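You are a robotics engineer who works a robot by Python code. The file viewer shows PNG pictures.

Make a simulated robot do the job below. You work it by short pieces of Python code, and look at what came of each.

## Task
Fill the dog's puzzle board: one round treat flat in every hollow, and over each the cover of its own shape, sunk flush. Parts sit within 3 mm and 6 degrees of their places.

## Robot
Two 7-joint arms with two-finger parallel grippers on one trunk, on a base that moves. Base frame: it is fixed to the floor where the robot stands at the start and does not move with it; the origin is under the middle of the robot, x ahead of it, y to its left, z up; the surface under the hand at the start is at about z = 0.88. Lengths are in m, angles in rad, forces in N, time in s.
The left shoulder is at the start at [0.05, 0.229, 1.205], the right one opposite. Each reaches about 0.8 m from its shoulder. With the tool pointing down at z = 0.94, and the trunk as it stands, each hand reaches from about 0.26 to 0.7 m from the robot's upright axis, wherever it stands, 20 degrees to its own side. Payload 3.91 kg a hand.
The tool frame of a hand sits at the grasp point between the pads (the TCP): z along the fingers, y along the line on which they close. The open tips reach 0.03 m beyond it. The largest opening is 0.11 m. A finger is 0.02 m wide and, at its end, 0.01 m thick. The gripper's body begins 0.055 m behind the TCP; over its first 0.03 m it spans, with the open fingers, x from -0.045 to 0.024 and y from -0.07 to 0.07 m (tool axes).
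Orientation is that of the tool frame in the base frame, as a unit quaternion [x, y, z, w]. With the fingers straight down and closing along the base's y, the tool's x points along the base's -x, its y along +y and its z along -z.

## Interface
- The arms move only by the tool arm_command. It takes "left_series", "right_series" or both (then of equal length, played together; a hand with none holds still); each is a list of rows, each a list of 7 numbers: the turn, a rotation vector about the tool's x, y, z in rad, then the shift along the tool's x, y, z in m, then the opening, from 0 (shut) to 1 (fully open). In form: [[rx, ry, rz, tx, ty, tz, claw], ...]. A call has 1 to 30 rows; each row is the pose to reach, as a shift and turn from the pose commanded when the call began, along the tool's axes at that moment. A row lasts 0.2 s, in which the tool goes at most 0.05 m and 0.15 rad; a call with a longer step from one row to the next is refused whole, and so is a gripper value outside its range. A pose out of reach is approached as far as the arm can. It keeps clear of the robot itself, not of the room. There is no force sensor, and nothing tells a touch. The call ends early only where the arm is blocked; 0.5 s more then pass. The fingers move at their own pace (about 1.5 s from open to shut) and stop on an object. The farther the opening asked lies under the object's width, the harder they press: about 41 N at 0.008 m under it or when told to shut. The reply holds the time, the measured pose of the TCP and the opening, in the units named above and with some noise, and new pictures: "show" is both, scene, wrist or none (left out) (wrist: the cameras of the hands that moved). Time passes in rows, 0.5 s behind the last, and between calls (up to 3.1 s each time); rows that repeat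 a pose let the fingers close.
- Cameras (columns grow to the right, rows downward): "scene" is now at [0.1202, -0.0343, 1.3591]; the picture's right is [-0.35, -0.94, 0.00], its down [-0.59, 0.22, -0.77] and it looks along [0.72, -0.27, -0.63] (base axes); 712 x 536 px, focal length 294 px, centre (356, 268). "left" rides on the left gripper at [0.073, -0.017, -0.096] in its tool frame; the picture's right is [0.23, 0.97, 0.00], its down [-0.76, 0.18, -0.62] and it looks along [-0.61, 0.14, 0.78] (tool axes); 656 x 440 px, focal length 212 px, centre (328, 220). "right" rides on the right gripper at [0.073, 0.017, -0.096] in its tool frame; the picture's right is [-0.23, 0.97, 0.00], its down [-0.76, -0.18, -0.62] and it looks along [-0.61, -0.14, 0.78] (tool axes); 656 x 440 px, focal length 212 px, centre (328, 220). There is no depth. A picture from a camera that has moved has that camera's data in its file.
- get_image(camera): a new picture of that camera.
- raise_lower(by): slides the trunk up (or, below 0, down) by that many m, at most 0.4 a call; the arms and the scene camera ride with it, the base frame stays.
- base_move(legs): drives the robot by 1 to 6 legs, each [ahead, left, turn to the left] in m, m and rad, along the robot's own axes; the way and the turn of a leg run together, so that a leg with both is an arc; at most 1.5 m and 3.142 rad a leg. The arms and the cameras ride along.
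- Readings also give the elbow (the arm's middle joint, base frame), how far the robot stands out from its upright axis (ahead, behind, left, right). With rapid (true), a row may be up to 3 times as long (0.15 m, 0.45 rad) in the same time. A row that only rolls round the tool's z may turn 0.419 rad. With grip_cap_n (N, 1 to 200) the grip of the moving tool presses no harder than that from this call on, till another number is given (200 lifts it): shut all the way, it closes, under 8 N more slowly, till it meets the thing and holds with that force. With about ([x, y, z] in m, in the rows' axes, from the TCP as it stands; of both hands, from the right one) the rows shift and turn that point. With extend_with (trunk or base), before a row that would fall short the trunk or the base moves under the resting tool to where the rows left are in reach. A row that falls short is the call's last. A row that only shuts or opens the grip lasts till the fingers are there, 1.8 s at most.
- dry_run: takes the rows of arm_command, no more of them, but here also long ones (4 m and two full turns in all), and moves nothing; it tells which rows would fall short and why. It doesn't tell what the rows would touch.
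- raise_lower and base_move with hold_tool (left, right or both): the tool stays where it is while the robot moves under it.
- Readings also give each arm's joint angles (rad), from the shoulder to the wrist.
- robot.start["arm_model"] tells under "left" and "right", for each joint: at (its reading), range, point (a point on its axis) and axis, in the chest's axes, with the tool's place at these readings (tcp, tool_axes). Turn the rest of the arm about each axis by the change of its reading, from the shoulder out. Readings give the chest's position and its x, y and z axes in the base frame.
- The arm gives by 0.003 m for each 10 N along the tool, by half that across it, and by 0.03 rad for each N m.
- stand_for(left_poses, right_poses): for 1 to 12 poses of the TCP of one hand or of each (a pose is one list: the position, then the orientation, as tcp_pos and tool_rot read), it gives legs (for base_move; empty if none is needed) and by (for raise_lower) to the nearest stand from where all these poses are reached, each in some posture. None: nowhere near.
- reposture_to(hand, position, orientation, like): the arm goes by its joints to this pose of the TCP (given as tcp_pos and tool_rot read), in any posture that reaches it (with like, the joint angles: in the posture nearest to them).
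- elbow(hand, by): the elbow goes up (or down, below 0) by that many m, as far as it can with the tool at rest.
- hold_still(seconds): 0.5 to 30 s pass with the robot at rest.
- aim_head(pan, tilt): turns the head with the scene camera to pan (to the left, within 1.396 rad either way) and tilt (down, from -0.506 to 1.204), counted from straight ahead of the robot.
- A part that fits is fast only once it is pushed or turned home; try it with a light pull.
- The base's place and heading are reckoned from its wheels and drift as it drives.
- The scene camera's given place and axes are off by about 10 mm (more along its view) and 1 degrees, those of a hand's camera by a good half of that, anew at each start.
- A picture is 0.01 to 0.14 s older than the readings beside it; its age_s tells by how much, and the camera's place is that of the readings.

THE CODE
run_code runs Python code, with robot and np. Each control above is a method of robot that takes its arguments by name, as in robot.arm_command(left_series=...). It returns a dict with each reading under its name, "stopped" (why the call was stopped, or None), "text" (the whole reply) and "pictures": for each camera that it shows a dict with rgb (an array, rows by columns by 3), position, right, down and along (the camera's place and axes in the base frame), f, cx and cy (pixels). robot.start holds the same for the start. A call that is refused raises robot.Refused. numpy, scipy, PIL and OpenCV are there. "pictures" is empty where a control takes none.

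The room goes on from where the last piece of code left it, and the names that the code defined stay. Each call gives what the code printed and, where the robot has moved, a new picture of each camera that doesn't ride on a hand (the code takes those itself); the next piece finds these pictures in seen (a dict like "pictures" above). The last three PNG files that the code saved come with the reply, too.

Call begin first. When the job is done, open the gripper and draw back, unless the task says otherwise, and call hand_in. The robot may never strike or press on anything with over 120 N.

Request:
begin()

```text
The code runs in /workdir/runs/start0.
time_s: 0.0
left_tcp_pos: [0.4428, 0.013, 1.2379]
left_tool_rot: [0.0, 1.0, 0.0, 0.001]
left_width: 0.1098
left_joint angles: [2.309, 0.18, -1.904, 1.351, -0.831, 1.59, -2.089]
left_elbow: [0.2812, 0.2656, 1.4075]
right_tcp_pos: [0.3565, -0.3231, 1.1667]
right_tool_rot: [0.0, 1.0, 0.0, 0.0]
right_width: 0.1101
right_joint angles: [-0.173, 2.187, 0.382, 2.037, -0.956, 1.438, -2.541]
right_elbow: [0.1013, -0.4796, 1.385]
trunk travel left (down, up): [-0.425, 0.078]
robot x, y, heading: [-0.0002, 0.0008, 0.001]
stands out: [0.49, 0.295, 0.334, 0.553]
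chest position: [-0.0004, 0.001, 1.2046]
chest axes: [[1.0, 0.0, 0.0], [0.0, 1.0, 0.0], [0.0, 0.0, 1.0]]
head pan, tilt: [-0.361, 0.686]
at 0 s; pictures: scene
```

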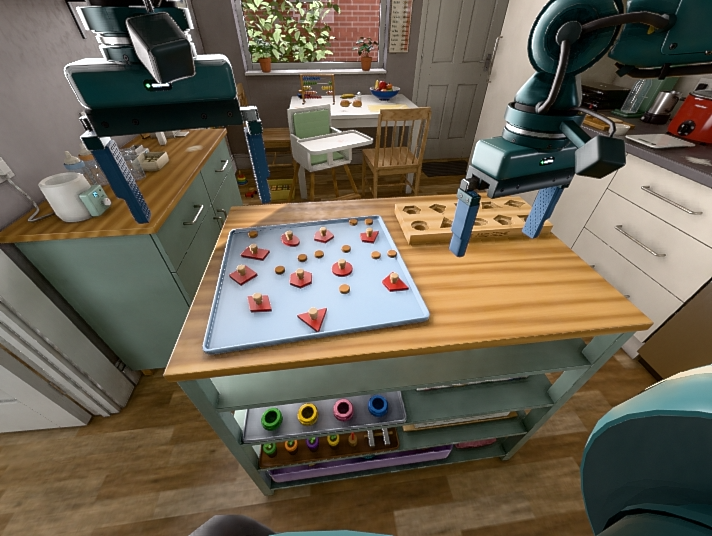

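```python
import os, json
print(os.getcwd())
print({k:v for k,v in robot.start.items() if k not in ('pictures','text')})
for k,p in robot.start['pictures'].items():
    print(k,{a:b for a,b in p.items() if a!='rgb'})
from PIL import Image
def save(p,name,scale=1,crop=None):
    a=p['rgb'] if isinstance(p,dict) else p
    im=Image.fromarray(np.asarray(a).astype(np.uint8))
    if crop: im=im.crop(crop)
    if scale!=1: im=im.resize((int(im.width*scale),int(im.height*scale)),Image.LANCZOS)
    im.save(name)
r=robot.get_image(camera='left'); print(r['text']); L=r['pictures']['left']; save(L,'l.png')
r=robot.get_image(camera='right'); R=r['pictures']['right']; save(R,'r.png')
print({a:b for a,b in R.items() if a!='rgb'})
save(robot.start['pictures']['scene'],'s.png',3,(180,170,600,370))
```

```text
/workdir/runs/start0
{'stopped': None, 'time_s': 0.0, 'left_tcp_pos': [0.4428, 0.013, 1.2379], 'left_tool_rot': [0.0, 1.0, 0.0, 0.001], 'left_width': 0.1098, 'left_joint angles': [2.309, 0.18, -1.904, 1.351, -0.831, 1.59, -2.089], 'left_elbow': [0.2812, 0.2656, 1.4075], 'right_tcp_pos': [0.3565, -0.3231, 1.1667], 'right_tool_rot': [0.0, 1.0, 0.0, 0.0], 'right_width': 0.1101, 'right_joint angles': [-0.173, 2.187, 0.382, 2.037, -0.956, 1.438, -2.541], 'right_elbow': [0.1013, -0.4796, 1.385], 'trunk travel left (down, up)': [-0.425, 0.078], 'robot x, y, heading': [-0.0002, 0.0008, 0.001], 'stands out': [0.49, 0.295, 0.334, 0.553], 'chest position': [-0.0004, 0.001, 1.2046], 'chest axes': [[1.0, 0.0, 0.0], [0.0, 1.0, 0.0], [0.0, 0.0, 1.0]], 'head pan, tilt': [-0.361, 0.686], 'arm_model': {'left': {'at': [2.30994, 0.18012, -1.9045, 1.35071, -0.8306, 1.58947, -2.08846], 'range': [[-1.15192, 2.96706], [-0.40143, 2.56563], [-2.56563, 2.56563], [0.03491, 2.51327], [-2.86234, 2.86234], [-2.00713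, 2.00713], [-3.00197, 3.00197]], 'point': [[0.05, 0.1646, 0.0], [0.05, 0.229, 0.0], [0.1176, 0.2457, 0.0616], [0.2823, 0.2659, 0.2029], [0.3426, 0.1902, 0.2183], [0.4438, 0.0131, 0.2223], [0.4439, 0.013, 0.1673]], 'axis': [[0.0, -1.0, 0.0], [-0.6736, 0.0, 0.7391], [-0.7271, -0.1791, -0.6628], [0.5931, 0.3222, -0.7378], [-0.4961, 0.8681, -0.0197], [0.8682, 0.4962, 0.0006], [-0.001, 0.0007, 1.0]], 'slides': [False, False, False, False, False, False, False], 'tcp': [0.444, 0.013, 0.0323], 'tool_axes': [[-1.0, -0.0015, -0.001], [-0.0015, 1.0, -0.0007], [0.001, -0.0007, -1.0]]}, 'right': {'at': [-0.17331, 2.18672, 0.38153, 2.0375, -0.95714, 1.4385, -2.54172], 'range': [[-1.15192, 2.96706], [-0.40143, 2.56563], [-2.56563, 2.56563], [0.03491, 2.51327], [-2.86234, 2.86234], [-2.00713, 2.00713], [-3.00197, 3.00197]], 'point': [[0.05, -0.1646, 0.0], [0.05, -0.229, 0.0], [0.0593, -0.3049, 0.0529], [0.1002, -0.4777, 0.1792], [0.1893, -0.4367, 0.178], [0.3562, -0.3226, 0.1511], [0.3562, -0.3226, 0.0961]], 'axis': [[0.0, -1.0, 0.0], [-0.985, 0.0, 0.1725], [0.0997, -0.8162, 0.5691], [-0.2361, 0.5362, 0.8104], [0.8184, 0.5593, -0.1317], [-0.5642, 0.8256, 0.0], [0.0002, 0.0001, -1.0]], 'slides': [False, False, False, False, False, False, False], 'tcp': [0.3563, -0.3225, -0.0389], 'tool_axes': [[-1.0, 0.0003, -0.0002], [0.0003, 1.0, 0.0001], [0.0002, 0.0001, -1.0]]}}}
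scene {'position': array([ 0.1202, -0.0343,  1.3591]), 'right': array([-0.3534, -0.9355,  0.    ]), 'down': array([-0.5924,  0.2238, -0.7739]), 'along': array([ 0.724 , -0.2735, -0.6333]), 'f': 294.1, 'cx': 356.0, 'cy': 268.0, 'age_s': 0.094}
right {'position': array([ 0.2829, -0.306 ,  1.2625]), 'right': array([ 0.2272,  0.9739, -0.0022]), 'down': array([ 0.7615, -0.1762,  0.6237]), 'along': array([ 0.607 , -0.1434, -0.7816]), 'f': 212.4, 'cx': 328.0, 'cy': 220.0, 'age_s': 0.087}
left {'position': array([ 0.3718, -0.0049,  1.3334]), 'right': array([-2.298e-01,  9.733e-01, -5.000e-04]), 'down': array([0.7608, 0.1799, 0.6236]), 'along': array([ 0.6069,  0.1429, -0.7818]), 'f': 212.4, 'cx': 328.0, 'cy': 220.0, 'age_s': 0.077}
taken
{'position': array([ 0.2829, -0.306 ,  1.2625]), 'right': array([ 0.2272,  0.9739, -0.0022]), 'down': array([ 0.7615, -0.1762,  0.6237]), 'along': array([ 0.607 , -0.1434, -0.7816]), 'f': 212.4, 'cx': 328.0, 'cy': 220.0, 'age_s': 0.087}
at 0 s; pictures: l.png, r.png, s.png
```

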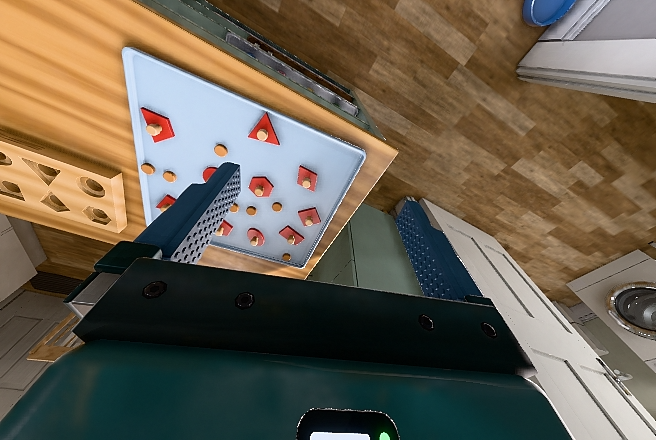

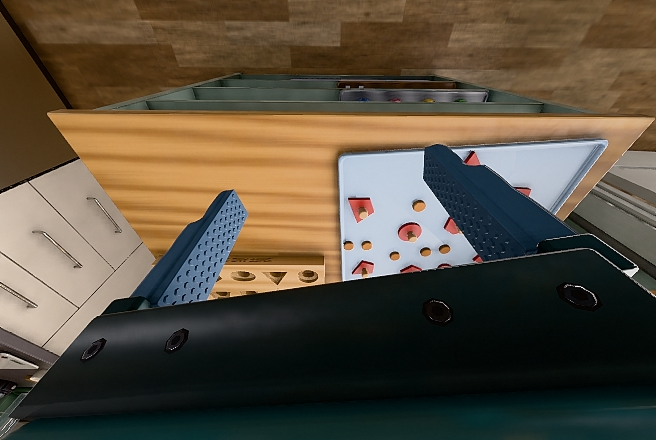

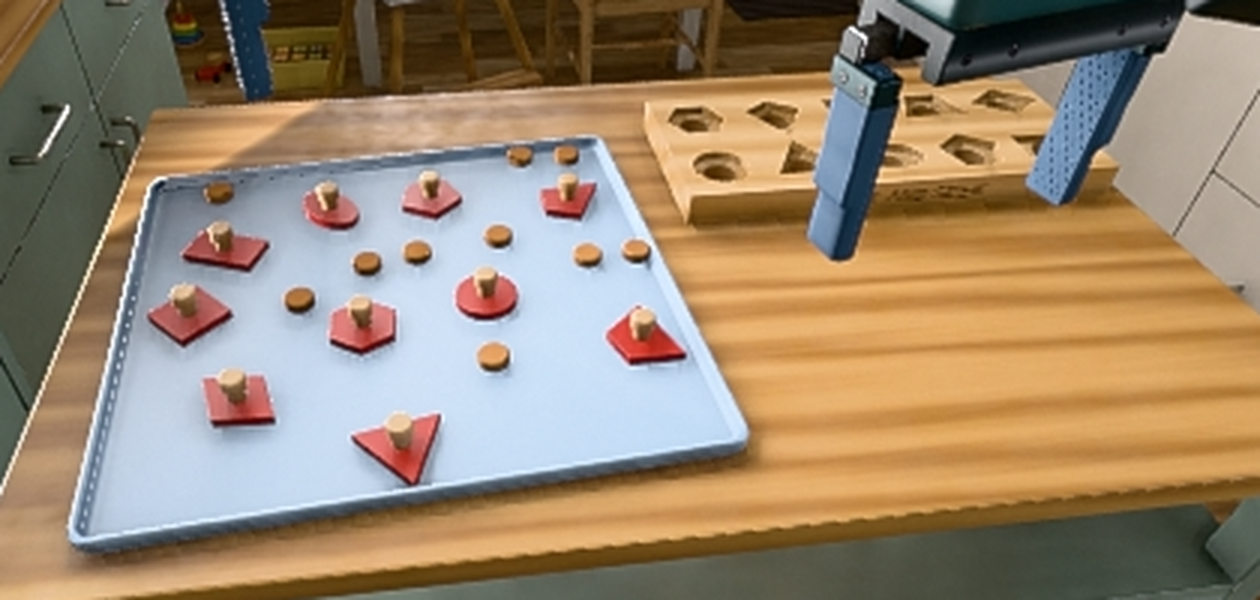

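```python
from scipy.spatial.transform import Rotation as Rot
import cv2
def ray(p,u,v):
    d=np.array(p['along'])+np.array(p['right'])*(u-p['cx'])/p['f']+np.array(p['down'])*(v-p['cy'])/p['f']
    return np.array(p['position']),d/np.linalg.norm(d)
def onz(p,u,v,z):
    o,d=ray(p,u,v); return o+d*(z-o[2])/d[2]
def proj(p,X):
    d=np.asarray(X,float)-np.array(p['position'])
    zz=d@np.array(p['along'])
    return np.stack([p['cx']+p['f']*(d@np.array(p['right']))/zz,p['cy']+p['f']*(d@np.array(p['down']))/zz],-1)
S0=robot.start['pictures']['scene']
np.set_printoptions(precision=4,suppress=True,linewidth=160)
for n,(u,v) in dict(tFL=(164,376),tFR=(651,323),tBL=(231,207),trayFL=(204,351),trayFR=(429,319),trayBL=(231,229),trayBR=(380,216),bFL=(410,245),bFR=(551,232)).items():
    print(n,onz(S0,u,v,0.88))
for n,(u,v) in dict(bFLtop=(410,235),bBL=(395,204),bFR=(552,225)).items():
    print(n,onz(S0,u,v,0.91))
```

```text
tFL [0.5051 0.1847 0.88  ]
tFR [ 0.2795 -0.7548  0.88  ]
tBL [1.1306 0.0444 0.88  ]
trayFL [0.5362 0.1194 0.88  ]
trayFR [ 0.4533 -0.3258  0.88  ]
trayBL [0.9804 0.051  0.88  ]
trayBR [ 0.8921 -0.4101  0.88  ]
bFL [ 0.7103 -0.4214  0.88  ]
bFR [ 0.6203 -0.8538  0.88  ]
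bFLtop [ 0.7165 -0.4209  0.91  ]
bBL [ 0.8989 -0.4654  0.91  ]
bFR [ 0.6167 -0.837   0.91  ]
at 0 s; pictures: none, as the robot has not moved
```

```python
def tri(obs):
    A=np.zeros((3,3));b=np.zeros(3)
    for p,u,v in obs:
        o,d=ray(p,u,v); M=np.eye(3)-np.outer(d,d); A+=M;b+=M@o
    X=np.linalg.solve(A,b)
    return X,[np.round(proj(p,X)-[u,v],1) for p,u,v in obs]
print(tri([(S0,429,319),(R,339,153),(L,124,47)]))
print(tri([(S0,204,351),(R,607,140),(L,366,151)]))
print(tri([(S0,164,376),(R,654,118),(L,398,150)]))
ims=[]
for pan,tilt in [(-1.2,0.7),(0.7,0.7),(-0.2,1.2)]:
    r=robot.aim_head(pan=pan,tilt=tilt); ims.append(r['pictures']['scene'])
for i,p in enumerate(ims): save(p,f'h{i}.png')
H=ims
```

```text
(array([ 0.4366, -0.3191,  0.8956]), [array([2.7, 1.7]), array([1.8, 6.1]), array([ 1.8, -3.8])])
(array([0.5022, 0.1065, 0.915 ]), [array([0.9, 1.3]), array([-1. ,  4.7]), array([ 1.6, -2.3])])
(array([0.4881, 0.1746, 0.8998]), [array([0.6, 0.3]), array([-3.1,  5.2]), array([ 2.3, -3. ])])
at 5 s; pictures: scene, h0.png, h1.png, h2.png
```

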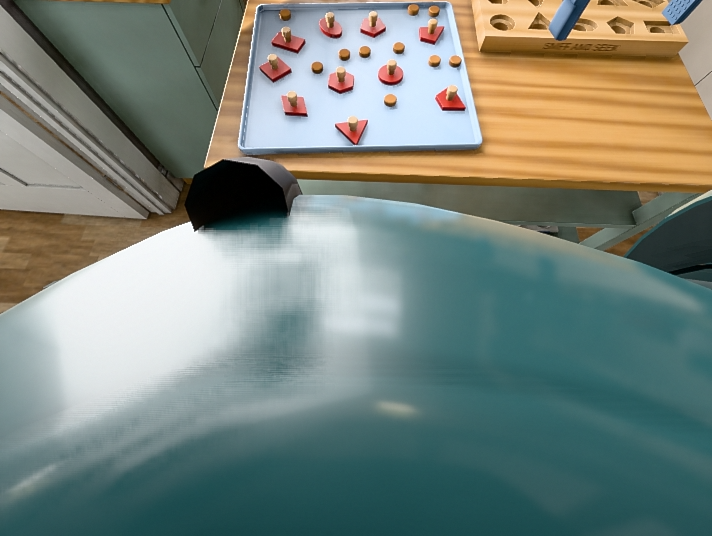

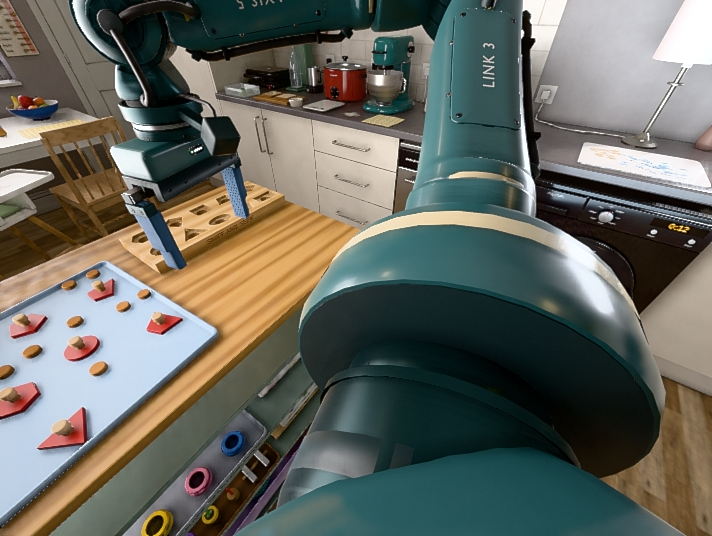

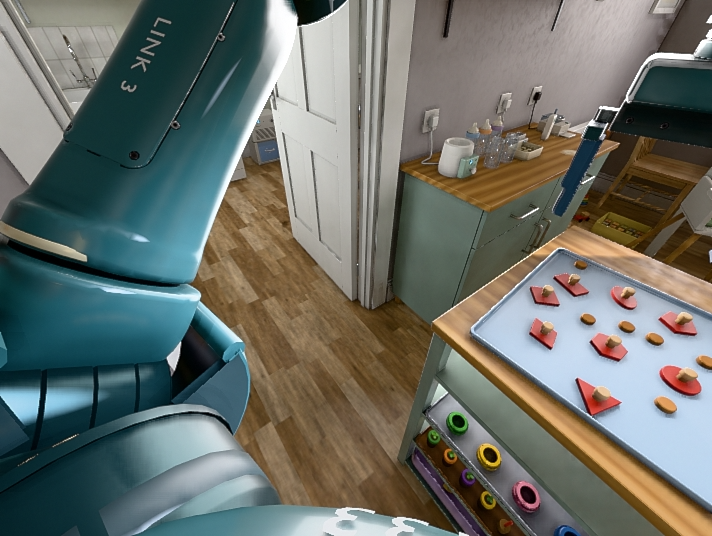

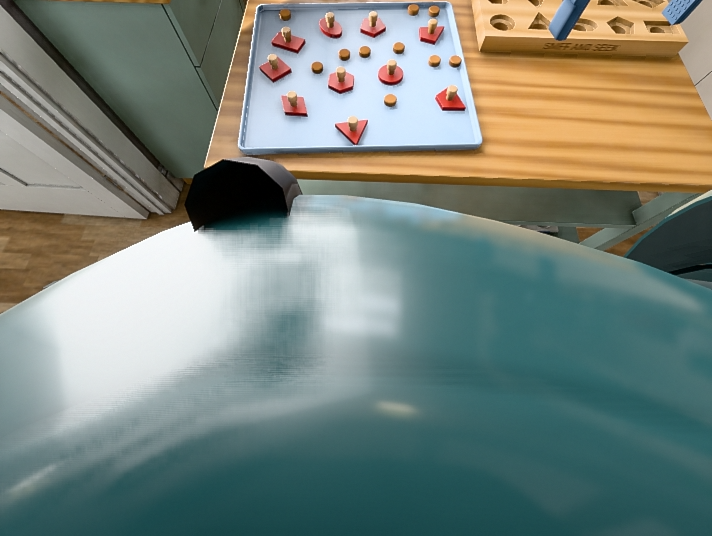

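```python
ST={'last':robot.start}
def upd(r):
    if 'right_tcp_pos' in r: ST['last']=r
    return r
def pose(h,r=None):
    r=r or ST['last']; return np.array(r[h+'_tcp_pos']),Rot.from_quat(r[h+'_tool_rot'])
AM=robot.start['arm_model']
def fk(h,q,full=False):
    m=AM[h]; Rm=np.eye(3); t=np.zeros(3); pts=[];axs=[]
    for i in range(7):
        a=np.array(m['axis'][i]);a=a/np.linalg.norm(a); c=np.array(m['point'][i])
        pts.append(Rm@c+t); axs.append(Rm@a)
        Ri=Rot.from_rotvec(a*(q[i]-m['at'][i])).as_matrix()
        t=t+Rm@(c-Ri@c); Rm=Rm@Ri
    p=Rm@np.array(m['tcp'])+t; Rt=Rm@np.array(m['tool_axes']).T
    return (p,Rt,np.array(pts),np.array(axs)) if full else (p,Rt)
def toolR(yaw,tilt=0.0):
    # yaw: heading of the tool's +x (camera side) ; tilt: fingers swing toward the camera side (camera goes on top)
    R0=Rot.from_matrix(np.array([[1,0,0],[0,-1,0],[0,0,-1.]]))
    return Rot.from_euler('z',yaw)*Rot.from_euler('y',-tilt)*R0
print(toolR(0,0.5).as_matrix(), toolR(np.pi).as_quat())
r=upd(robot.hold_still(seconds=0.5)); print(r['text']); print(r.keys())
r=robot.dry_run(right_series=[[0,0,-3.0,0,0,0,1]]); print(r['text'])
r=robot.dry_run(right_series=[[0,0,3.0,0,0,0,1]]); print(r['text'])
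```

```text
[[ 0.8776  0.      0.4794]
 [ 0.     -1.      0.    ]
 [ 0.4794  0.     -0.8776]] [0. 1. 0. 0.]
time_s: 5.9
left_tcp_pos: [0.4428, 0.013, 1.2379]
left_tool_rot: [0.0, 1.0, 0.0, 0.001]
left_width: 0.1098
left_joint angles: [2.309, 0.18, -1.904, 1.351, -0.831, 1.59, -2.089]
left_elbow: [0.2812, 0.2656, 1.4075]
right_tcp_pos: [0.3565, -0.3231, 1.1667]
right_tool_rot: [0.0, 1.0, 0.0, 0.0]
right_width: 0.1101
right_joint angles: [-0.173, 2.187, 0.382, 2.037, -0.956, 1.438, -2.541]
right_elbow: [0.1013, -0.4796, 1.385]
trunk travel left (down, up): [-0.425, 0.078]
robot x, y, heading: [-0.0002, 0.0008, 0.001]
stands out: [0.49, 0.295, 0.334, 0.553]
chest position: [-0.0004, 0.001, 1.2046]
chest axes: [[1.0, 0.0, 0.0], [0.0, 1.0, 0.0], [0.0, 0.0, 1.0]]
head pan, tilt: [-0.201, 1.197]
dict_keys(['stopped', 'text', 'time_s', 'left_tcp_pos', 'left_tool_rot', 'left_width', 'left_joint angles', 'left_elbow', 'right_tcp_pos', 'right_tool_rot', 'right_width', 'right_joint angles', 'right_elbow', 'trunk travel left (down, up)', 'robot x, y, heading', 'stands out', 'chest position', 'chest axes', 'head pan, tilt', 'pictures'])
right hand would fall short: row 1 (row 1: joint 1, 7 at its end (1 is at the shoulder); short by 0.003 m and 2.286 rad; another posture of the arm reaches the last pose; with extend_with the robot looks for a place from which the rows are in reach)
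every row is in reach
at 6 s; pictures: scene
```

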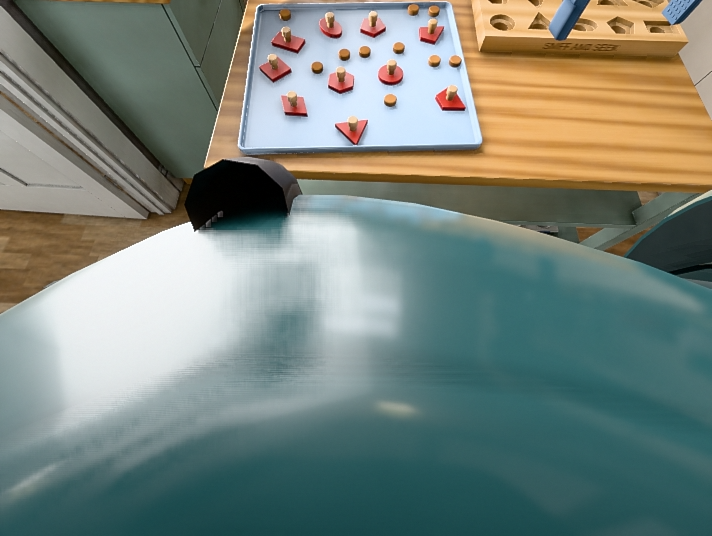

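```python
CMD={}; CLAW={'left':1.0,'right':1.0}
def sync(h=None):
    for k in ([h] if h else ['left','right']): CMD[k]=pose(k)
sync()
def mkrows(h,wps,claw,v,w,start=None):
    p0,R0=start or CMD[h]; pa,Ra=p0,R0; out=[]
    for (pb,Rb) in wps:
        pb=np.asarray(pb,float); rv=(Ra.inv()*Rb).as_rotvec()
        n=max(1,int(np.ceil(max(np.linalg.norm(pb-pa)/v,np.linalg.norm(rv)/w)-1e-9)))
        for i in range(1,n+1):
            out.append((pa+(pb-pa)*i/n, Ra*Rot.from_rotvec(rv*i/n)))
        pa,Ra=pb,Rb
    return out
def rel(start,P,claw):
    p0,R0=start
    return [list(map(float,(R0.inv()*R_).as_rotvec()))+list(map(float,R0.inv().apply(p-p0)))+[float(claw)] for p,R_ in P]
class MoveErr(Exception): pass
def path(h,wps,claw=None,v=0.04,w=0.12,hold=0,check=True,**kw):
    if claw is None: claw=CLAW[h]
    P=mkrows(h,wps,claw,v,w); P+= [P[-1]]*hold
    CH=22
    for i in range(0,len(P),CH):
        seg=P[i:i+CH]
        r=upd(robot.arm_command(**{h+'_series':rel(CMD[h],seg,claw)},**kw))
        CLAW[h]=claw
        if r['stopped']:
            print('STOPPED',r['stopped']); sync(h)
            if check: raise MoveErr(r['text'])
            return r
        CMD[h]=seg[-1]
        p,R_=pose(h); e=np.linalg.norm(p-seg[-1][0]); a=(R_.inv()*seg[-1][1]).magnitude()
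        if e>0.006 or a>0.04:
            print('OFF',e,a,r['text'][:300])
            if check: raise MoveErr('off')
    return r
def go(h,p=None,R_=None,**kw):
    return path(h,[(CMD[h][0] if p is None else p, CMD[h][1] if R_ is None else R_)],**kw)
def grip(h,width,hold=0,**kw):
    c=min(1,max(0,width/0.11))
    r=upd(robot.arm_command(**{h+'_series':[[0,0,0,0,0,0,c]]*(1+hold)},**kw)); CLAW[h]=c
    return r[h+'_width']
def pic(c):
    r=upd(robot.get_image(camera=c)); p=r['pictures'][c]
    if c!='scene': p['tcp']=pose(c); p['width']=ST['last'][c+'_width']
    p['base']=np.array(ST['last']['robot x, y, heading'])
    return p
def st(h='right'):
    r=ST['last']; p,R_=pose(h)
    print(h,'p',p,'err mm',(p-CMD[h][0])*1000,'rot err',(R_*CMD[h][1].inv()).as_rotvec(),'w',r[h+'_width'],'q',r[h+'_joint angles'],'elb',r[h+'_elbow'],'out',r['stands out'],'base',r['robot x, y, heading'],'chest',r['chest position'])
p,R_=CMD['right']
path('right',[(p,R_*Rot.from_rotvec([0,0,1.57])),(p+[0.05,0,0],toolR(0))])
st()
r=robot.get_image(camera='right'); print(r.keys())
P1=pic('right'); save(P1,'a.png')
```

```text
right p [ 0.4056 -0.3237  1.1665] err mm [-0.9 -0.6 -0.2] rot err [0.004 0.002 0.002] w 0.1101 q [-0.325, 2.332, 0.394, 1.854, -0.881, 1.356, 0.485] elb [0.1353, -0.447, 1.4061] out [0.507, 0.295, 0.335, 0.522] base [-0.0002, 0.0008, 0.001] chest [0.0005, 0.001, 1.2054]
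dict_keys(['stopped', 'text', 'taken', 'pictures'])
at 12 s; pictures: scene, a.png
```

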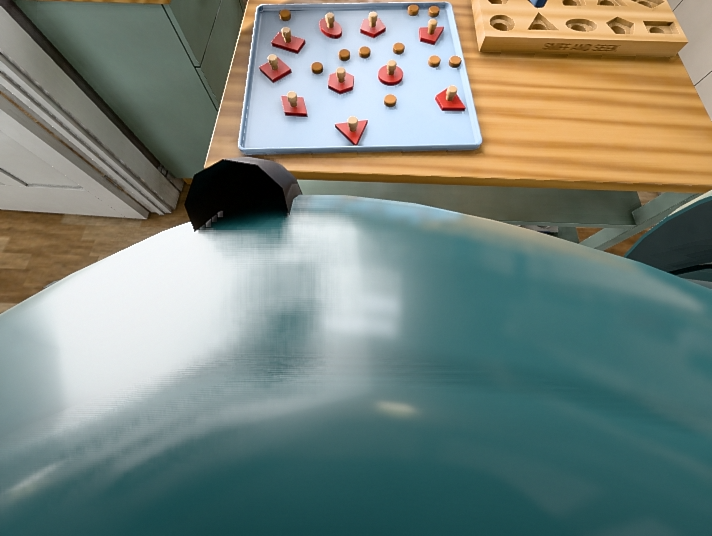

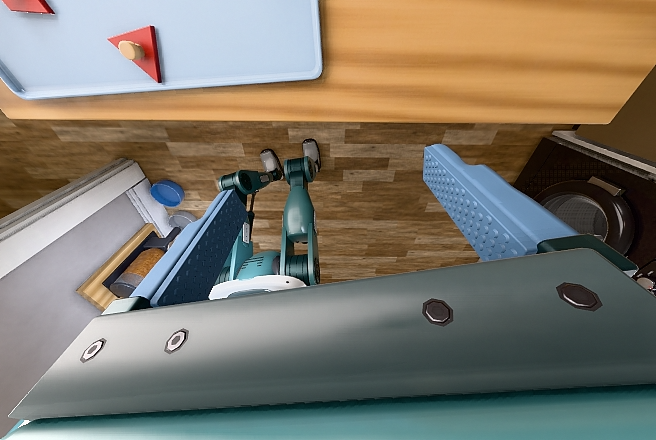

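```python
for uv in [(310,139),(268,150),(303,141),(316,141)]: print(onz(P1,*uv,0.03))
go('right',[0.42,-0.25,1.05],toolR(0.0,-0.45))
st()
P2=pic('right'); save(P2,'a.png',2)
```

```text
[ 0.1168 -0.1493  0.03  ]
[0.1117 0.1088 0.03  ]
[ 0.1151 -0.1072  0.03  ]
[ 0.0983 -0.1797  0.03  ]
right p [ 0.4198 -0.2514  1.0489] err mm [-0.2 -1.4 -1.1] rot err [-0.0035 -0.0022  0.0028] w 0.1101 q [-0.967, 2.51, 0.709, 1.604, -0.798, 1.506, 0.576] elb [0.2694, -0.4038, 1.3421] out [0.56, 0.295, 0.334, 0.476] base [-0.0002, 0.0008, 0.001] chest [0.0003, 0.0001, 1.2037]
at 14 s; pictures: scene, a.png
```

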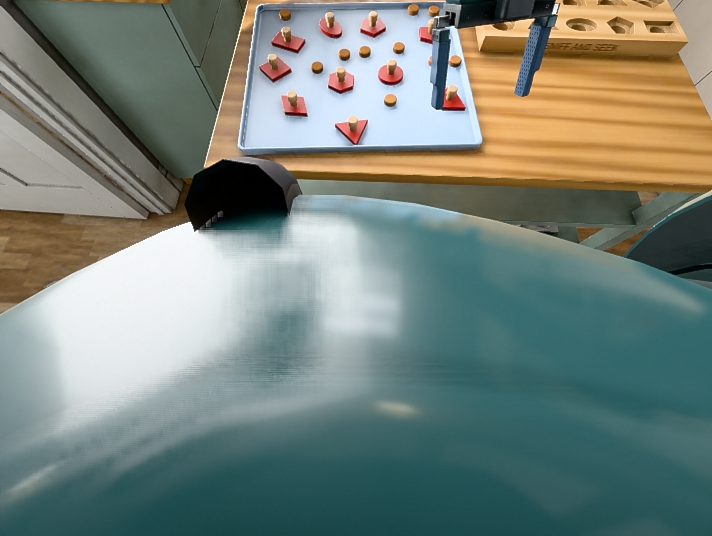

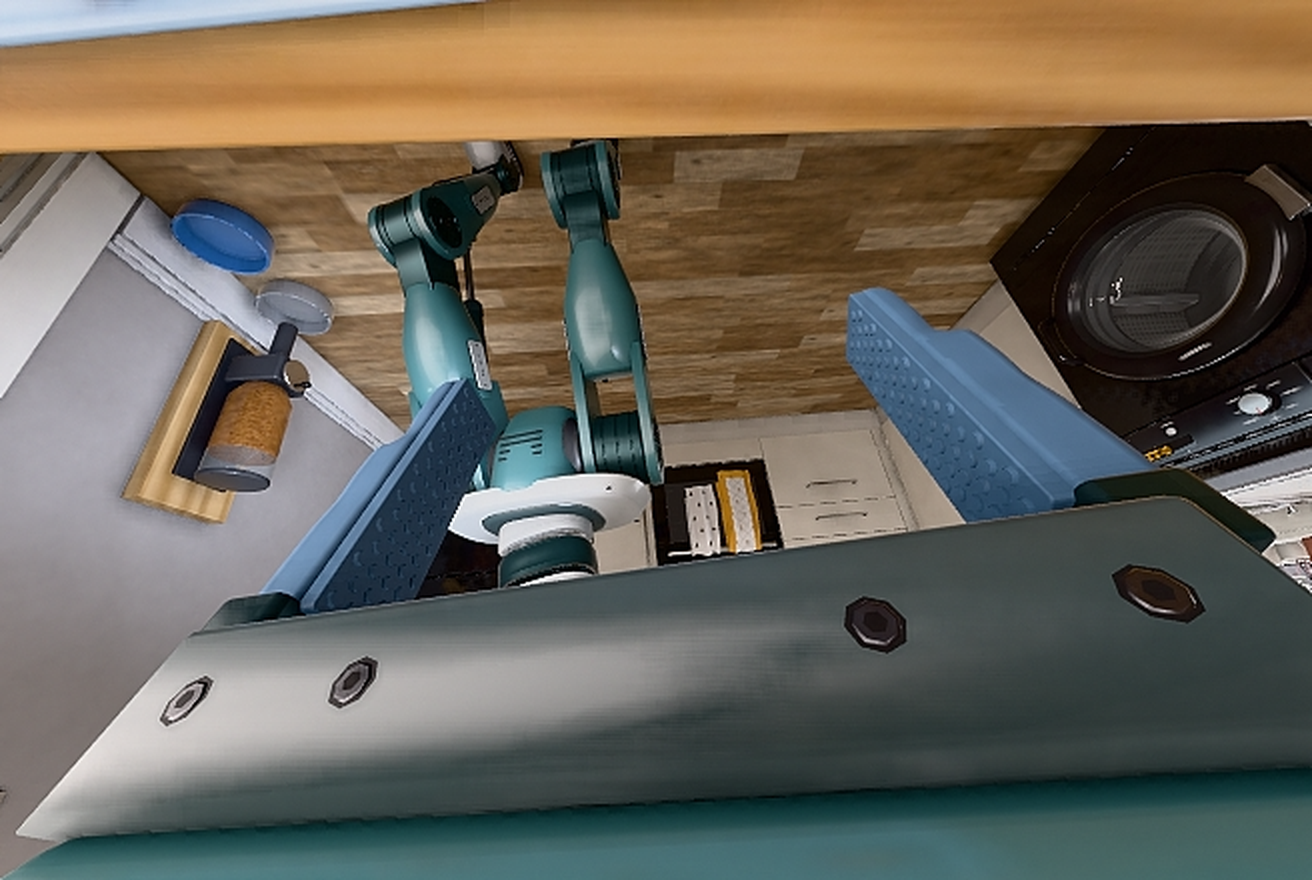

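```python
def dry(h,wps,start=None):
    r=robot.dry_run(**{h+'_series':rel(CMD[h],[(np.asarray(p,float),R_) for p,R_ in wps],CLAW[h])}); return r['text']
wl=[([0.40,0.25,1.2],toolR(np.pi-0.5)),([0.25,0.5,1.15],toolR(np.pi-0.8)),([0.0,0.58,1.05],toolR(np.pi/2))]
print(dry('left',wl))
wr=[([0.40,-0.3,1.12],toolR(0)),([0.25,-0.5,1.12],toolR(-0.8)),([0.0,-0.58,1.05],toolR(-np.pi/2))]
print(dry('right',wr))
print(onz(H[0],660,380,0),onz(H[0],700,395,0),onz(H[1],365,307,0),onz(H[1],290,235,0),onz(H[1],240,180,0))
```

```text
left hand would fall short: row 2, 3 (row 2: joint 6, 7 at its end (1 is at the shoulder); short by 0.167 m and 0.175 rad; another posture of the arm reaches the last pose; with extend_with the robot looks for a place from which the rows are in reach)
right hand would fall short: row 3 (row 3: joint 2, 6 at its end (1 is at the shoulder); short by 0.043 m and 0.122 rad; another posture of the arm reaches the last pose; with extend_with the robot looks for a place from which the rows are in reach)
[-1.0602 -1.3363  0.    ] [-1.2084 -1.3125  0.    ] [1.0858 0.8137 0.    ] [1.3104 1.7866 0.    ] [1.6701 3.0577 0.    ]
at 14 s; pictures: scene
```

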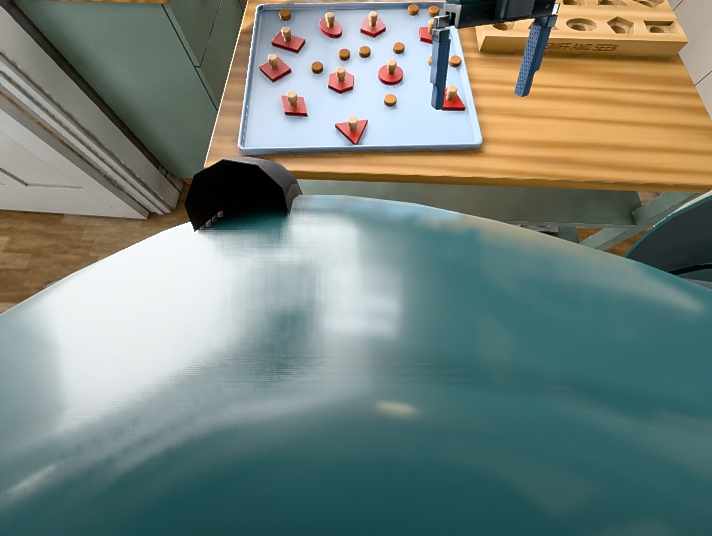

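```python
LIM=np.array(AM['right']['range'])
def rodr(a,th):
    K=np.array([[0,-a[2],a[1]],[a[2],0,-a[0]],[-a[1],a[0],0]]); return np.eye(3)+np.sin(th)*K+(1-np.cos(th))*K@K
_AX={h:np.array(AM[h]['axis'])/np.linalg.norm(AM[h]['axis'],axis=1)[:,None] for h in AM}
_PT={h:np.array(AM[h]['point']) for h in AM}
def fk(h,q,full=False):
    m=AM[h]; Rm=np.eye(3); t=np.zeros(3); pts=[];axs=[]
    for i in range(7):
        a=_AX[h][i]; c=_PT[h][i]
        pts.append(Rm@c+t); axs.append(Rm@a)
        Ri=rodr(a,q[i]-m['at'][i]); t=t+Rm@(c-Ri@c); Rm=Rm@Ri
    p=Rm@np.array(m['tcp'])+t; Rt=Rm@np.array(m['tool_axes']).T
    return (p,Rt,np.array(pts),np.array(axs)) if full else (p,Rt)
def chest(r=None):
    r=r or ST['last']; return np.array(r['chest position']),np.array(r['chest axes']).T
def ik(h,p,Rm,q0,it=80,ns=0.1):
    q=np.array(q0,float); mid=LIM.mean(1); half=(LIM[:,1]-LIM[:,0])/2
    for k in range(it):
        pp,RR,pts,axs=fk(h,q,True)
        e=np.r_[p-pp,0.3*Rot.from_matrix(Rm@RR.T).as_rotvec()]
        J=np.vstack([np.cross(axs,pp-pts).T,0.3*axs.T])
        Ji=J.T@np.linalg.inv(J@J.T+1e-4*np.eye(6))
        g=-((q-mid)/half)**3*(ns if k<it-10 else 0)
        dq=Ji@e+(np.eye(7)-Ji@J)@g
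        dq*=min(1,0.3/np.abs(dq).max()); q=np.clip(q+dq,LIM[:,0]+.02,LIM[:,1]-.02)
    return q,np.linalg.norm(e),np.min(np.minimum(q-LIM[:,0],LIM[:,1]-q)),pts[3]
def iks(h,p,R_,n=12,seed=0):
    c,Rc=chest(); pl=Rc.T@(np.array(p)-c); Rl=Rc.T@R_.as_matrix(); rs=np.random.RandomState(seed); out=[]
    for i in range(n):
        q,e,m,el=ik(h,pl,Rl,rs.uniform(LIM[:,0],LIM[:,1]))
        if e<2e-3 and not any(np.abs(q-o[0]).max()<0.3 for o in out): out.append((q,m,Rc@el+c))
    return sorted(out,key=lambda o:-o[1])
for h in ['left','right']:
    for q in [[0,0.3,0,0.3,0,0,0],[0,0.9,0,1.0,0,0,0],[0.3,1.0,0,1.2,0,0,0]]:
        p,Rm,pts,_=fk(h,q,True); print(h,q,p+[0,0,1.205],Rm.T.round(2).tolist(),pts[3]+[0,0,1.205])
for p,R_ in [([0.5,-0.3,0.95],toolR(0)),([0.45,-0.6,0.95],toolR(-0.6)),([0.0,-0.6,1.05],toolR(-1.57))]:
    print(p)
    for o in iks('right',p,R_): print('  ',o[0].round(2),round(o[1],2),o[2].round(2))
print('left')
for o in iks('left',[0.0,0.55,1.05],toolR(1.57)): print('  ',o[0].round(2),round(o[1],2),o[2].round(2))
```

```text
left [0, 0.3, 0, 0.3, 0, 0, 0] [0.1956 0.4608 0.4561] [[-0.96, 0.09, -0.28], [0.0, 0.96, 0.3], [0.3, 0.28, -0.91]] [0.0701 0.3207 0.9089]
left [0, 0.9, 0, 1.0, 0, 0, 0] [0.4715 0.6925 0.8373] [[-0.54, 0.66, -0.52], [0.0, 0.62, 0.78], [0.84, 0.42, -0.34]] [0.0701 0.4719 1.0124]
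left [0.3, 1.0, 0, 1.2, 0, 0, 0] [0.5793 0.6551 1.0825] [[-0.2, 0.78, -0.59], [-0.25, 0.54, 0.8], [0.95, 0.3, 0.09]] [0.1186 0.4899 1.051 ]
right [0, 0.3, 0, 0.3, 0, 0, 0] [ 0.1956 -0.4606  0.456 ] [[-0.96, -0.09, -0.28], [-0.0, 0.96, -0.3], [0.3, -0.28, -0.91]] [ 0.07   -0.3206  0.9089]
right [0, 0.9, 0, 1.0, 0, 0, 0] [ 0.4715 -0.6923  0.8373] [[-0.54, -0.66, -0.52], [-0.0, 0.62, -0.78], [0.84, -0.42, -0.34]] [ 0.07   -0.4718  1.0124]
right [0.3, 1.0, 0, 1.2, 0, 0, 0] [ 0.5793 -0.6549  1.0824] [[-0.2, -0.78, -0.59], [0.25, 0.54, -0.8], [0.95, -0.3, 0.09]] [ 0.1186 -0.4899  1.0509]
[0.5, -0.3, 0.95]
   [ 1.34  0.92 -1.44  1.57  1.43 -1.52 -2.5 ] 0.49 [ 0.25 -0.46  1.16]
   [ 1.33  0.92 -1.43  1.57 -1.72  1.52  0.64] 0.49 [ 0.25 -0.46  1.16]
[0.45, -0.6, 0.95]
   [ 1.38  1.25 -1.52  1.04 -1.55  1.43  0.39] 0.58 [ 0.16 -0.52  1.18]
   [ 1.09  1.23 -1.07  1.04 -1.73  1.53  0.38] 0.48 [ 0.16 -0.51  1.16]
   [ 1.32  0.24  1.43  1.04 -1.26 -1.62  2.49] 0.39 [ 0.34 -0.32  1.13]
   [ 1.    1.2  -0.92  1.04  1.35 -1.57 -2.77] 0.23 [ 0.16 -0.51  1.15]
   [-1.    2.23  0.05  1.04 -0.59  1.    0.14] 0.15 [ 0.22 -0.47  1.29]
[0.0, -0.6, 1.05]
   [ 1.88  0.73  1.41  1.95 -1.77 -1.45  2.03] 0.56 [ 0.26 -0.45  1.27]
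   [-0.75  2.49 -1.77  1.95 -2.09 -1.06  2.18] 0.07 [ 0.21 -0.43  1.38]
left
   [ 1.9   0.64  1.39  2.15 -1.78 -1.41  1.92] 0.37 [0.27 0.43 1.28]
at 14 s; pictures: none, as the robot has not moved
```

```python
def repo_q(h,q):
    p,Rm=fk(h,q); c,Rc=chest()
    r=upd(robot.reposture_to(hand=h,position=list(map(float,Rc@p+c)),orientation=list(map(float,Rot.from_matrix(Rc@Rm).as_quat())),like=list(map(float,q))))
    sync(h); print(r['stopped']); st(h); return r
def repo(h,p,R_,like):
    r=upd(robot.reposture_to(hand=h,position=list(map(float,p)),orientation=list(map(float,R_.as_quat())),like=list(map(float,like))))
    sync(h); print(r['stopped']); st(h); return r
repo_q('left',[0.6,1.0,-0.3,1.3,0,0,0])
repo_q('left',[-0.35,0.3,0,0.45,0,0,0])
go('right',[0.36,-0.40,1.13],toolR(-0.3))
s=iks('right',[0.25,-0.62,1.1],toolR(-0.9))
for o in s: print(o[0].round(2),round(o[1],2),o[2].round(2))
```

```text
Traceback (most recent call last):
  File "code9", line 9, in <module>
    repo_q('left',[0.6,1.0,-0.3,1.3,0,0,0])
    ~~~~~~^^^^^^^^^^^^^^^^^^^^^^^^^^^^^^^^^
  File "code9", line 4, in repo_q
    r=upd(robot.reposture_to(hand=h,position=list(map(float,Rc@p+c)),orientation=list(map(float,Rot.from_matrix(Rc@Rm).as_quat())),like=list(map(float,q))))
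          ~~~~~~~~~~~~~~~~~~^^^^^^^^^^^^^^^^^^^^^^^^^^^^^^^^^^^^^^^^^^^^^^^^^^^^^^^^^^^^^^^^^^^^^^^^^^^^^^^^^^^^^^^^^^^^^^^^^^^^^^^^^^^^^^^^^^^^^^^^^^^^^^^
Refused: it found no way there; nothing moved
at 14 s; pictures: scene
```

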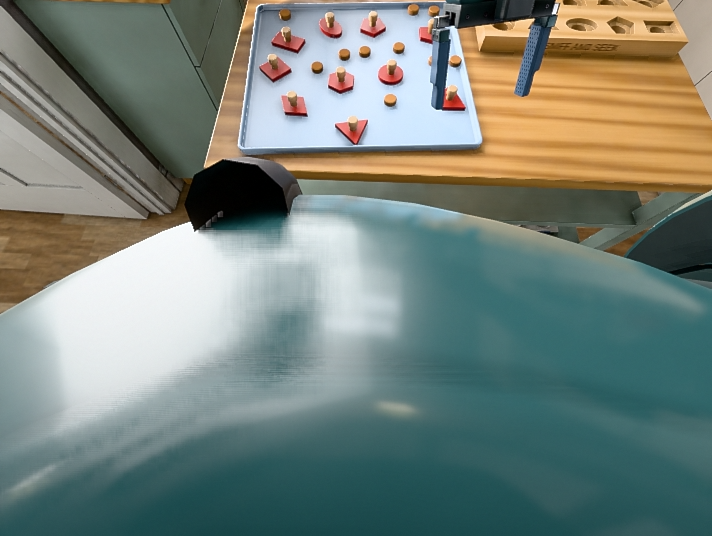

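```python
def qnow(h): return np.array(ST['last'][h+'_joint angles'])
def showpath(h,qs,n=4):
    c,Rc=chest()
    for a,b in zip(qs[:-1],qs[1:]):
        for s in np.linspace(0,1,n+1)[1:]:
            q=np.array(a)+(np.array(b)-np.array(a))*s
            p,Rm,pts,_=fk(h,q,True); print(q.round(2),'tcp',(Rc@p+c).round(2),'z',Rm[:,2].round(2),'elb',(Rc@pts[3]+c).round(2))
        print()
qsL=[qnow('left'),[1.9,1.1,-1.7,0.9,-0.8,1.2,-1.5],[1.2,1.45,-1.0,0.6,-0.5,0.8,-1.0],[-0.35,0.9,0,0.45,0,0.2,-0.5],[-0.35,0.3,0,0.45,0,0,0]]
showpath('left',qsL)
```

```text
[ 2.21  0.41 -1.85  1.24 -0.82  1.49 -1.94] tcp [0.51 0.08 1.26] z [ 0.04 -0.32 -0.95] elb [0.29 0.34 1.37]
[ 2.11  0.64 -1.8   1.13 -0.82  1.4  -1.79] tcp [0.57 0.18 1.26] z [ 0.18 -0.54 -0.82] elb [0.28 0.4  1.33]
[ 2.    0.87 -1.75  1.01 -0.81  1.3  -1.65] tcp [0.61 0.32 1.24] z [ 0.39 -0.61 -0.69] elb [0.25 0.45 1.29]
[ 1.9  1.1 -1.7  0.9 -0.8  1.2 -1.5] tcp [0.6  0.48 1.21] z [ 0.62 -0.52 -0.58] elb [0.2  0.5  1.25]

[ 1.72  1.19 -1.52  0.82 -0.73  1.1  -1.38] tcp [0.6  0.54 1.19] z [ 0.76 -0.47 -0.44] elb [0.18 0.51 1.23]
[ 1.55  1.27 -1.35  0.75 -0.65  1.   -1.25] tcp [0.57 0.63 1.18] z [ 0.88 -0.34 -0.33] elb [0.16 0.52 1.21]
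[ 1.38  1.36 -1.18  0.68 -0.57  0.9  -1.12] tcp [0.53 0.71 1.18] z [ 0.96 -0.13 -0.24] elb [0.13 0.53 1.2 ]
[ 1.2   1.45 -1.    0.6  -0.5   0.8  -1.  ] tcp [0.47 0.8  1.18] z [ 0.98  0.1  -0.16] elb [0.1  0.53 1.19]

[ 0.81  1.31 -0.75  0.56 -0.38  0.65 -0.88] tcp [0.5  0.79 1.08] z [ 0.96  0.16 -0.21] elb [0.13 0.53 1.15]
[ 0.43  1.18 -0.5   0.52 -0.25  0.5  -0.75] tcp [0.46 0.79 0.93] z [ 0.9   0.29 -0.33] elb [0.12 0.51 1.09]
[ 0.04  1.04 -0.25  0.49 -0.12  0.35 -0.62] tcp [0.34 0.8  0.79] z [ 0.73  0.46 -0.51] elb [0.08 0.49 1.04]
[-0.35  0.9   0.    0.45  0.    0.2  -0.5 ] tcp [0.13 0.81 0.69] z [ 0.4   0.62 -0.67] elb [0.   0.47 1.02]

[-0.35  0.75  0.    0.45  0.    0.15 -0.38] tcp [0.09 0.74 0.61] z [ 0.32  0.56 -0.76] elb [-0.01  0.44  0.98]
[-0.35  0.6   0.    0.45  0.    0.1  -0.25] tcp [0.06 0.65 0.54] z [ 0.25  0.48 -0.84] elb [-0.02  0.4   0.96]
[-0.35  0.45  0.    0.45  0.    0.05 -0.12] tcp [0.03 0.56 0.49] z [ 0.18  0.38 -0.91] elb [-0.03  0.36  0.93]
[-0.35  0.3   0.    0.45  0.    0.    0.  ] tcp [0.   0.45 0.45] z [ 0.11  0.27 -0.96] elb [-0.03  0.32  0.92]
at 14 s; pictures: none, as the robot has not moved
```

```python
print('bowl',onz(P2,111,118,0.03),'skirt',onz(P2,72,98,0),onz(P2,195,218,0),'washer',onz(P2,497,130,0),onz(P2,550,65,0),'back',onz(P2,400,208,0))
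qsL=[qnow('left'),[1.7,0.9,-1.5,1.4,-0.8,1.3,-1.5],[0.7,0.9,-0.6,1.6,-0.5,0.6,-1.0],[-0.6,0.6,0.2,1.7,0,0.2,-0.5],[-0.35,0.3,0,0.45,0,0,0]]
showpath('left',qsL)
```

```text
bowl [-0.0003  0.8909  0.03  ] skirt [0.1153 0.9763 0.    ] [-1.0927  1.3389  0.    ] washer [-0.7733 -1.3277  0.    ] [-0.3619 -1.3951  0.    ] back [-1.713 -0.749  0.   ]
[ 2.16  0.36 -1.8   1.36 -0.82  1.52 -1.94] tcp [0.47 0.04 1.22] z [-0.08 -0.25 -0.97] elb [0.3  0.32 1.36]
[ 2.01  0.54 -1.7   1.38 -0.82  1.44 -1.79] tcp [0.49 0.08 1.21] z [-0.11 -0.47 -0.88] elb [0.3  0.37 1.32]
[ 1.85  0.72 -1.6   1.39 -0.81  1.37 -1.65] tcp [0.51 0.13 1.19] z [-0.07 -0.64 -0.77] elb [0.29 0.42 1.27]
[ 1.7  0.9 -1.5  1.4 -0.8  1.3 -1.5] tcp [0.53 0.19 1.16] z [ 0.04 -0.75 -0.66] elb [0.26 0.46 1.23]

[ 1.45  0.9  -1.27  1.45 -0.73  1.12 -1.38] tcp [0.54 0.16 1.16] z [ 0.08 -0.9  -0.44] elb [0.26 0.46 1.18]
[ 1.2   0.9  -1.05  1.5  -0.65  0.95 -1.25] tcp [0.55 0.15 1.16] z [ 0.18 -0.96 -0.2 ] elb [0.25 0.46 1.14]
[ 0.95  0.9  -0.82  1.55 -0.57  0.78 -1.12] tcp [0.56 0.17 1.16] z [ 0.34 -0.94  0.02] elb [0.22 0.46 1.1 ]
[ 0.7  0.9 -0.6  1.6 -0.5  0.6 -1. ] tcp [0.57 0.21 1.15] z [ 0.53 -0.83  0.17] elb [0.19 0.46 1.06]

[ 0.38  0.82 -0.4   1.62 -0.38  0.5  -0.88] tcp [0.57 0.24 1.07] z [ 0.68 -0.7   0.24] elb [0.15 0.45 1.01]
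[ 0.05  0.75 -0.2   1.65 -0.25  0.4  -0.75] tcp [0.54 0.3  0.99] z [ 0.84 -0.5   0.19] elb [0.08 0.44 0.98]
[-0.27  0.68  0.    1.68 -0.12  0.3  -0.62] tcp [0.48 0.36 0.9 ] z [ 0.96 -0.27  0.02] elb [0.   0.42 0.97]
[-0.6  0.6  0.2  1.7  0.   0.2 -0.5] tcp [0.38 0.44 0.82] z [ 0.98 -0.03 -0.22] elb [-0.08  0.41  0.98]

[-0.54  0.52  0.15  1.39  0.    0.15 -0.38] tcp [0.32 0.49 0.69] z [ 0.87  0.15 -0.47] elb [-0.07  0.39  0.96]
[-0.48  0.45  0.1   1.08  0.    0.1  -0.25] tcp [0.23 0.51 0.58] z [ 0.68  0.25 -0.69] elb [-0.06  0.37  0.95]
[-0.41  0.38  0.05  0.76  0.    0.05 -0.12] tcp [0.12 0.49 0.5 ] z [ 0.41  0.29 -0.86] elb [-0.05  0.34  0.93]
[-0.35  0.3   0.    0.45  0.    0.    0.  ] tcp [0.   0.45 0.45] z [ 0.11  0.27 -0.96] elb [-0.03  0.32  0.92]
at 14 s; pictures: none, as the robot has not moved
```

```python
qsL=[qnow('left'),[1.7,1.0,-1.5,1.35,-0.8,1.3,-1.5],[0.7,1.15,-0.6,1.45,-0.5,0.6,-1.0],[-0.1,1.0,-0.1,1.55,-0.2,0.3,-0.7],[-0.7,0.7,0.3,1.55,0,0.2,-0.5],[-0.5,0.45,0.1,0.9,0,0.1,-0.2],[-0.35,0.3,0,0.45,0,0,0]]
showpath('left',qsL,2)
for q in qsL[1:]: repo_q('left',q)
```

```text
[ 2.01  0.59 -1.7   1.35 -0.82  1.44 -1.79] tcp [0.5  0.1  1.21] z [-0.08 -0.5  -0.86] elb [0.3  0.39 1.31]
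[ 1.7   1.   -1.5   1.35 -0.8   1.3  -1.5 ] tcp [0.54 0.25 1.16] z [ 0.15 -0.75 -0.65] elb [0.23 0.48 1.23]

[ 1.2   1.08 -1.05  1.4  -0.65  0.95 -1.25] tcp [0.58 0.27 1.15] z [ 0.42 -0.87 -0.26] elb [0.21 0.49 1.15]
[ 0.7   1.15 -0.6   1.45 -0.5   0.6  -1.  ] tcp [0.59 0.37 1.13] z [ 0.76 -0.65 -0.01] elb [0.15 0.51 1.11]

[ 0.3   1.08 -0.35  1.5  -0.35  0.45 -0.85] tcp [0.58 0.39 1.04] z [ 0.85 -0.52  0.01] elb [0.11 0.5  1.06]
[-0.1   1.   -0.1   1.55 -0.2   0.3  -0.7 ] tcp [0.53 0.44 0.95] z [ 0.95 -0.31 -0.08] elb [0.05 0.49 1.03]

[-0.4   0.85  0.1   1.55 -0.1   0.25 -0.6 ] tcp [0.45 0.48 0.86] z [ 0.97 -0.12 -0.19] elb [-0.01  0.46  1.01]
[-0.7   0.7   0.3   1.55  0.    0.2  -0.5 ] tcp [0.33 0.54 0.79] z [ 0.93  0.11 -0.36] elb [-0.09  0.43  1.01]

[-0.6   0.57  0.2   1.23  0.    0.15 -0.35] tcp [0.25 0.56 0.66] z [ 0.76  0.27 -0.59] elb [-0.08  0.4   0.98]
[-0.5   0.45  0.1   0.9   0.    0.1  -0.2 ] tcp [0.14 0.53 0.54] z [ 0.52  0.31 -0.8 ] elb [-0.07  0.37  0.95]

[-0.42  0.38  0.05  0.68  0.    0.05 -0.1 ] tcp [0.07 0.5  0.49] z [ 0.32  0.3  -0.9 ] elb [-0.05  0.34  0.93]
[-0.35  0.3   0.    0.45  0.    0.    0.  ] tcp [0.   0.45 0.45] z [ 0.11  0.27 -0.96] elb [-0.03  0.32  0.92]

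None
left p [0.5434 0.2529 1.1638] err mm [0. 0. 0.] rot err [0. 0. 0.] w 0.1098 q [1.672, 1.0, -1.464, 1.353, -0.819, 1.306, -1.496] elb [0.2349, 0.4799, 1.2261] out [0.613, 0.295, 0.539, 0.479] base [-0.0002, 0.0008, 0.001] chest [-0.0003, -0.0005, 1.2059]
None
left p [0.5932 0.3664 1.1341] err mm [0. 0. 0.] rot err [0. 0. 0.] w 0.1098 q [0.787, 1.197, -0.735, 1.457, -0.38, 0.574, -1.073] elb [0.1519, 0.5127, 1.1239] out [0.658, 0.295, 0.575, 0.479] base [-0.0002, 0.0008, 0.001] chest [-0.0004, -0.0006, 1.2022]
None
left p [0.5256 0.4354 0.9477] err mm [0. 0. 0.] rot err [0. 0. 0.] w 0.1098 q [-0.105, 0.99, -0.093, 1.546, -0.209, 0.305, -0.702] elb [0.0526, 0.4878, 1.0315] out [0.56, 0.295, 0.566, 0.478] base [-0.0002, 0.0008, 0.001] chest [-0.0008, 0.0009, 1.2044]
None
left p [0.3318 0.5393 0.7889] err mm [0. 0. 0.] rot err [0. 0. 0.] w 0.1098 q [-0.703, 0.71, 0.295, 1.545, 0.028, 0.202, -0.52] elb [-0.0867, 0.4347, 1.0165] out [0.56, 0.295, 0.618, 0.478] base [-0.0002, 0.0008, 0.001] chest [-0.0007, 0.0009, 1.2044]
None
left p [0.1428 0.5342 0.5415] err mm [0. 0. 0.] rot err [0. 0. 0.] w 0.1098 q [-0.501, 0.468, 0.068, 0.892, 0.154, 0.11, -0.325] elb [-0.0636, 0.3678, 0.9526] out [0.56, 0.295, 0.601, 0.478] base [-0.0002, 0.0008, 0.001] chest [-0.0008, 0.0009, 1.2044]
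None
left p [0.002  0.4536 0.4491] err mm [0. 0. 0.] rot err [0. 0. 0.] w 0.1098 q [-0.349, 0.304, -0.012, 0.445, 0.227, 0.003, -0.215] elb [-0.0307, 0.3192, 0.9195] out [0.56, 0.295, 0.526, 0.478] base [-0.0002, 0.0008, 0.001] chest [-0.0007, 0.0009, 1.2044]
at 26 s; pictures: scene
```

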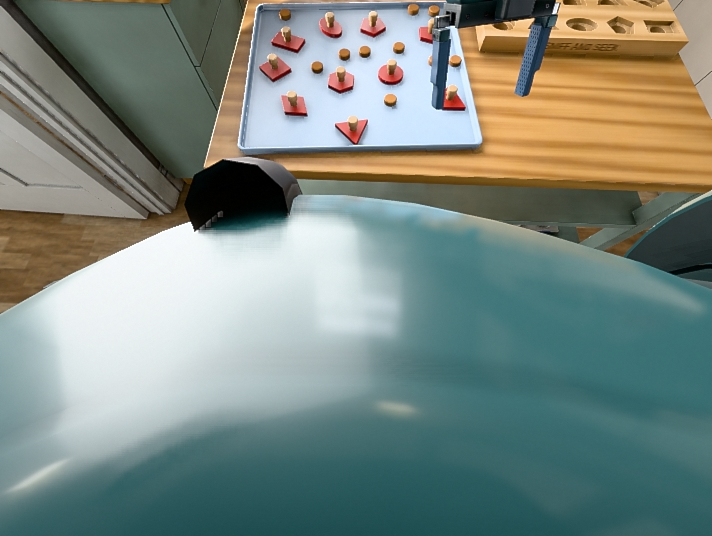

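```python
go('right',[0.38,-0.36,1.14],toolR(-0.2)); st()
qsR=[qnow('right'),[-0.3,1.9,0.2,1.3,-1.0,1.35,0.5],[0.3,1.55,-0.6,0.7,-1.2,1.3,0.5],[0.3,1.45,-1.3,0.35,-0.8,1.2,0.5],[1.2,1.3,-1.3,0.9,-1.5,1.45,0.5],[1.5,1.1,-1.3,1.4,-1.65,1.5,0.6]]
showpath('right',qsR,2)
```

```text
right p [ 0.3787 -0.3599  1.1386] err mm [-1.3  0.1 -1.4] rot err [-0.0022 -0.0018 -0.0023] w 0.1101 q [-0.37, 2.002, 0.546, 1.95, -1.15, 1.548, 0.77] elb [0.1183, -0.5042, 1.328] out [0.475, 0.295, 0.527, 0.578] base [-0.0001, 0.0008, 0.001] chest [-0.0005, 0.0011, 1.2039]
[-0.34  1.95  0.37  1.62 -1.08  1.45  0.64] tcp [ 0.42 -0.45  1.13] z [ 0.09  0.16 -0.98] elb [ 0.11 -0.51  1.31]
[-0.3   1.9   0.2   1.3  -1.    1.35  0.5 ] tcp [ 0.43 -0.56  1.12] z [ 0.24  0.19 -0.95] elb [ 0.1  -0.52  1.3 ]

[ 0.    1.72 -0.2   1.   -1.1   1.33  0.5 ] tcp [ 0.36 -0.7   1.05] z [ 0.26  0.09 -0.96] elb [ 0.07 -0.53  1.25]
[ 0.3   1.55 -0.6   0.7  -1.2   1.3   0.5 ] tcp [ 0.27 -0.77  0.95] z [ 0.15  0.04 -0.99] elb [ 0.07 -0.54  1.19]

[ 0.3   1.5  -0.95  0.52 -1.    1.25  0.5 ] tcp [ 0.18 -0.79  0.88] z [-0.    0.05 -1.  ] elb [ 0.07 -0.54  1.17]
[ 0.3   1.45 -1.3   0.35 -0.8   1.2   0.5 ] tcp [ 0.1  -0.81  0.86] z [-0.16 -0.01 -0.99] elb [ 0.07 -0.53  1.15]

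[ 0.75  1.38 -1.3   0.62 -1.15  1.32  0.5 ] tcp [ 0.26 -0.72  0.85] z [-0.08  0.17 -0.98] elb [ 0.11 -0.53  1.15]
[ 1.2   1.3  -1.3   0.9  -1.5   1.45  0.5 ] tcp [ 0.42 -0.64  0.94] z [ 0.03  0.09 -1.  ] elb [ 0.15 -0.52  1.17]

[ 1.35  1.2  -1.3   1.15 -1.58  1.48  0.55] tcp [ 0.5  -0.53  1.  ] z [ 0.13  0.09 -0.99] elb [ 0.18 -0.51  1.18]
[ 1.5   1.1  -1.3   1.4  -1.65  1.5   0.6 ] tcp [ 0.54 -0.42  1.07] z [ 0.26  0.07 -0.96] elb [ 0.21 -0.5   1.2 ]
at 27 s; pictures: scene
```

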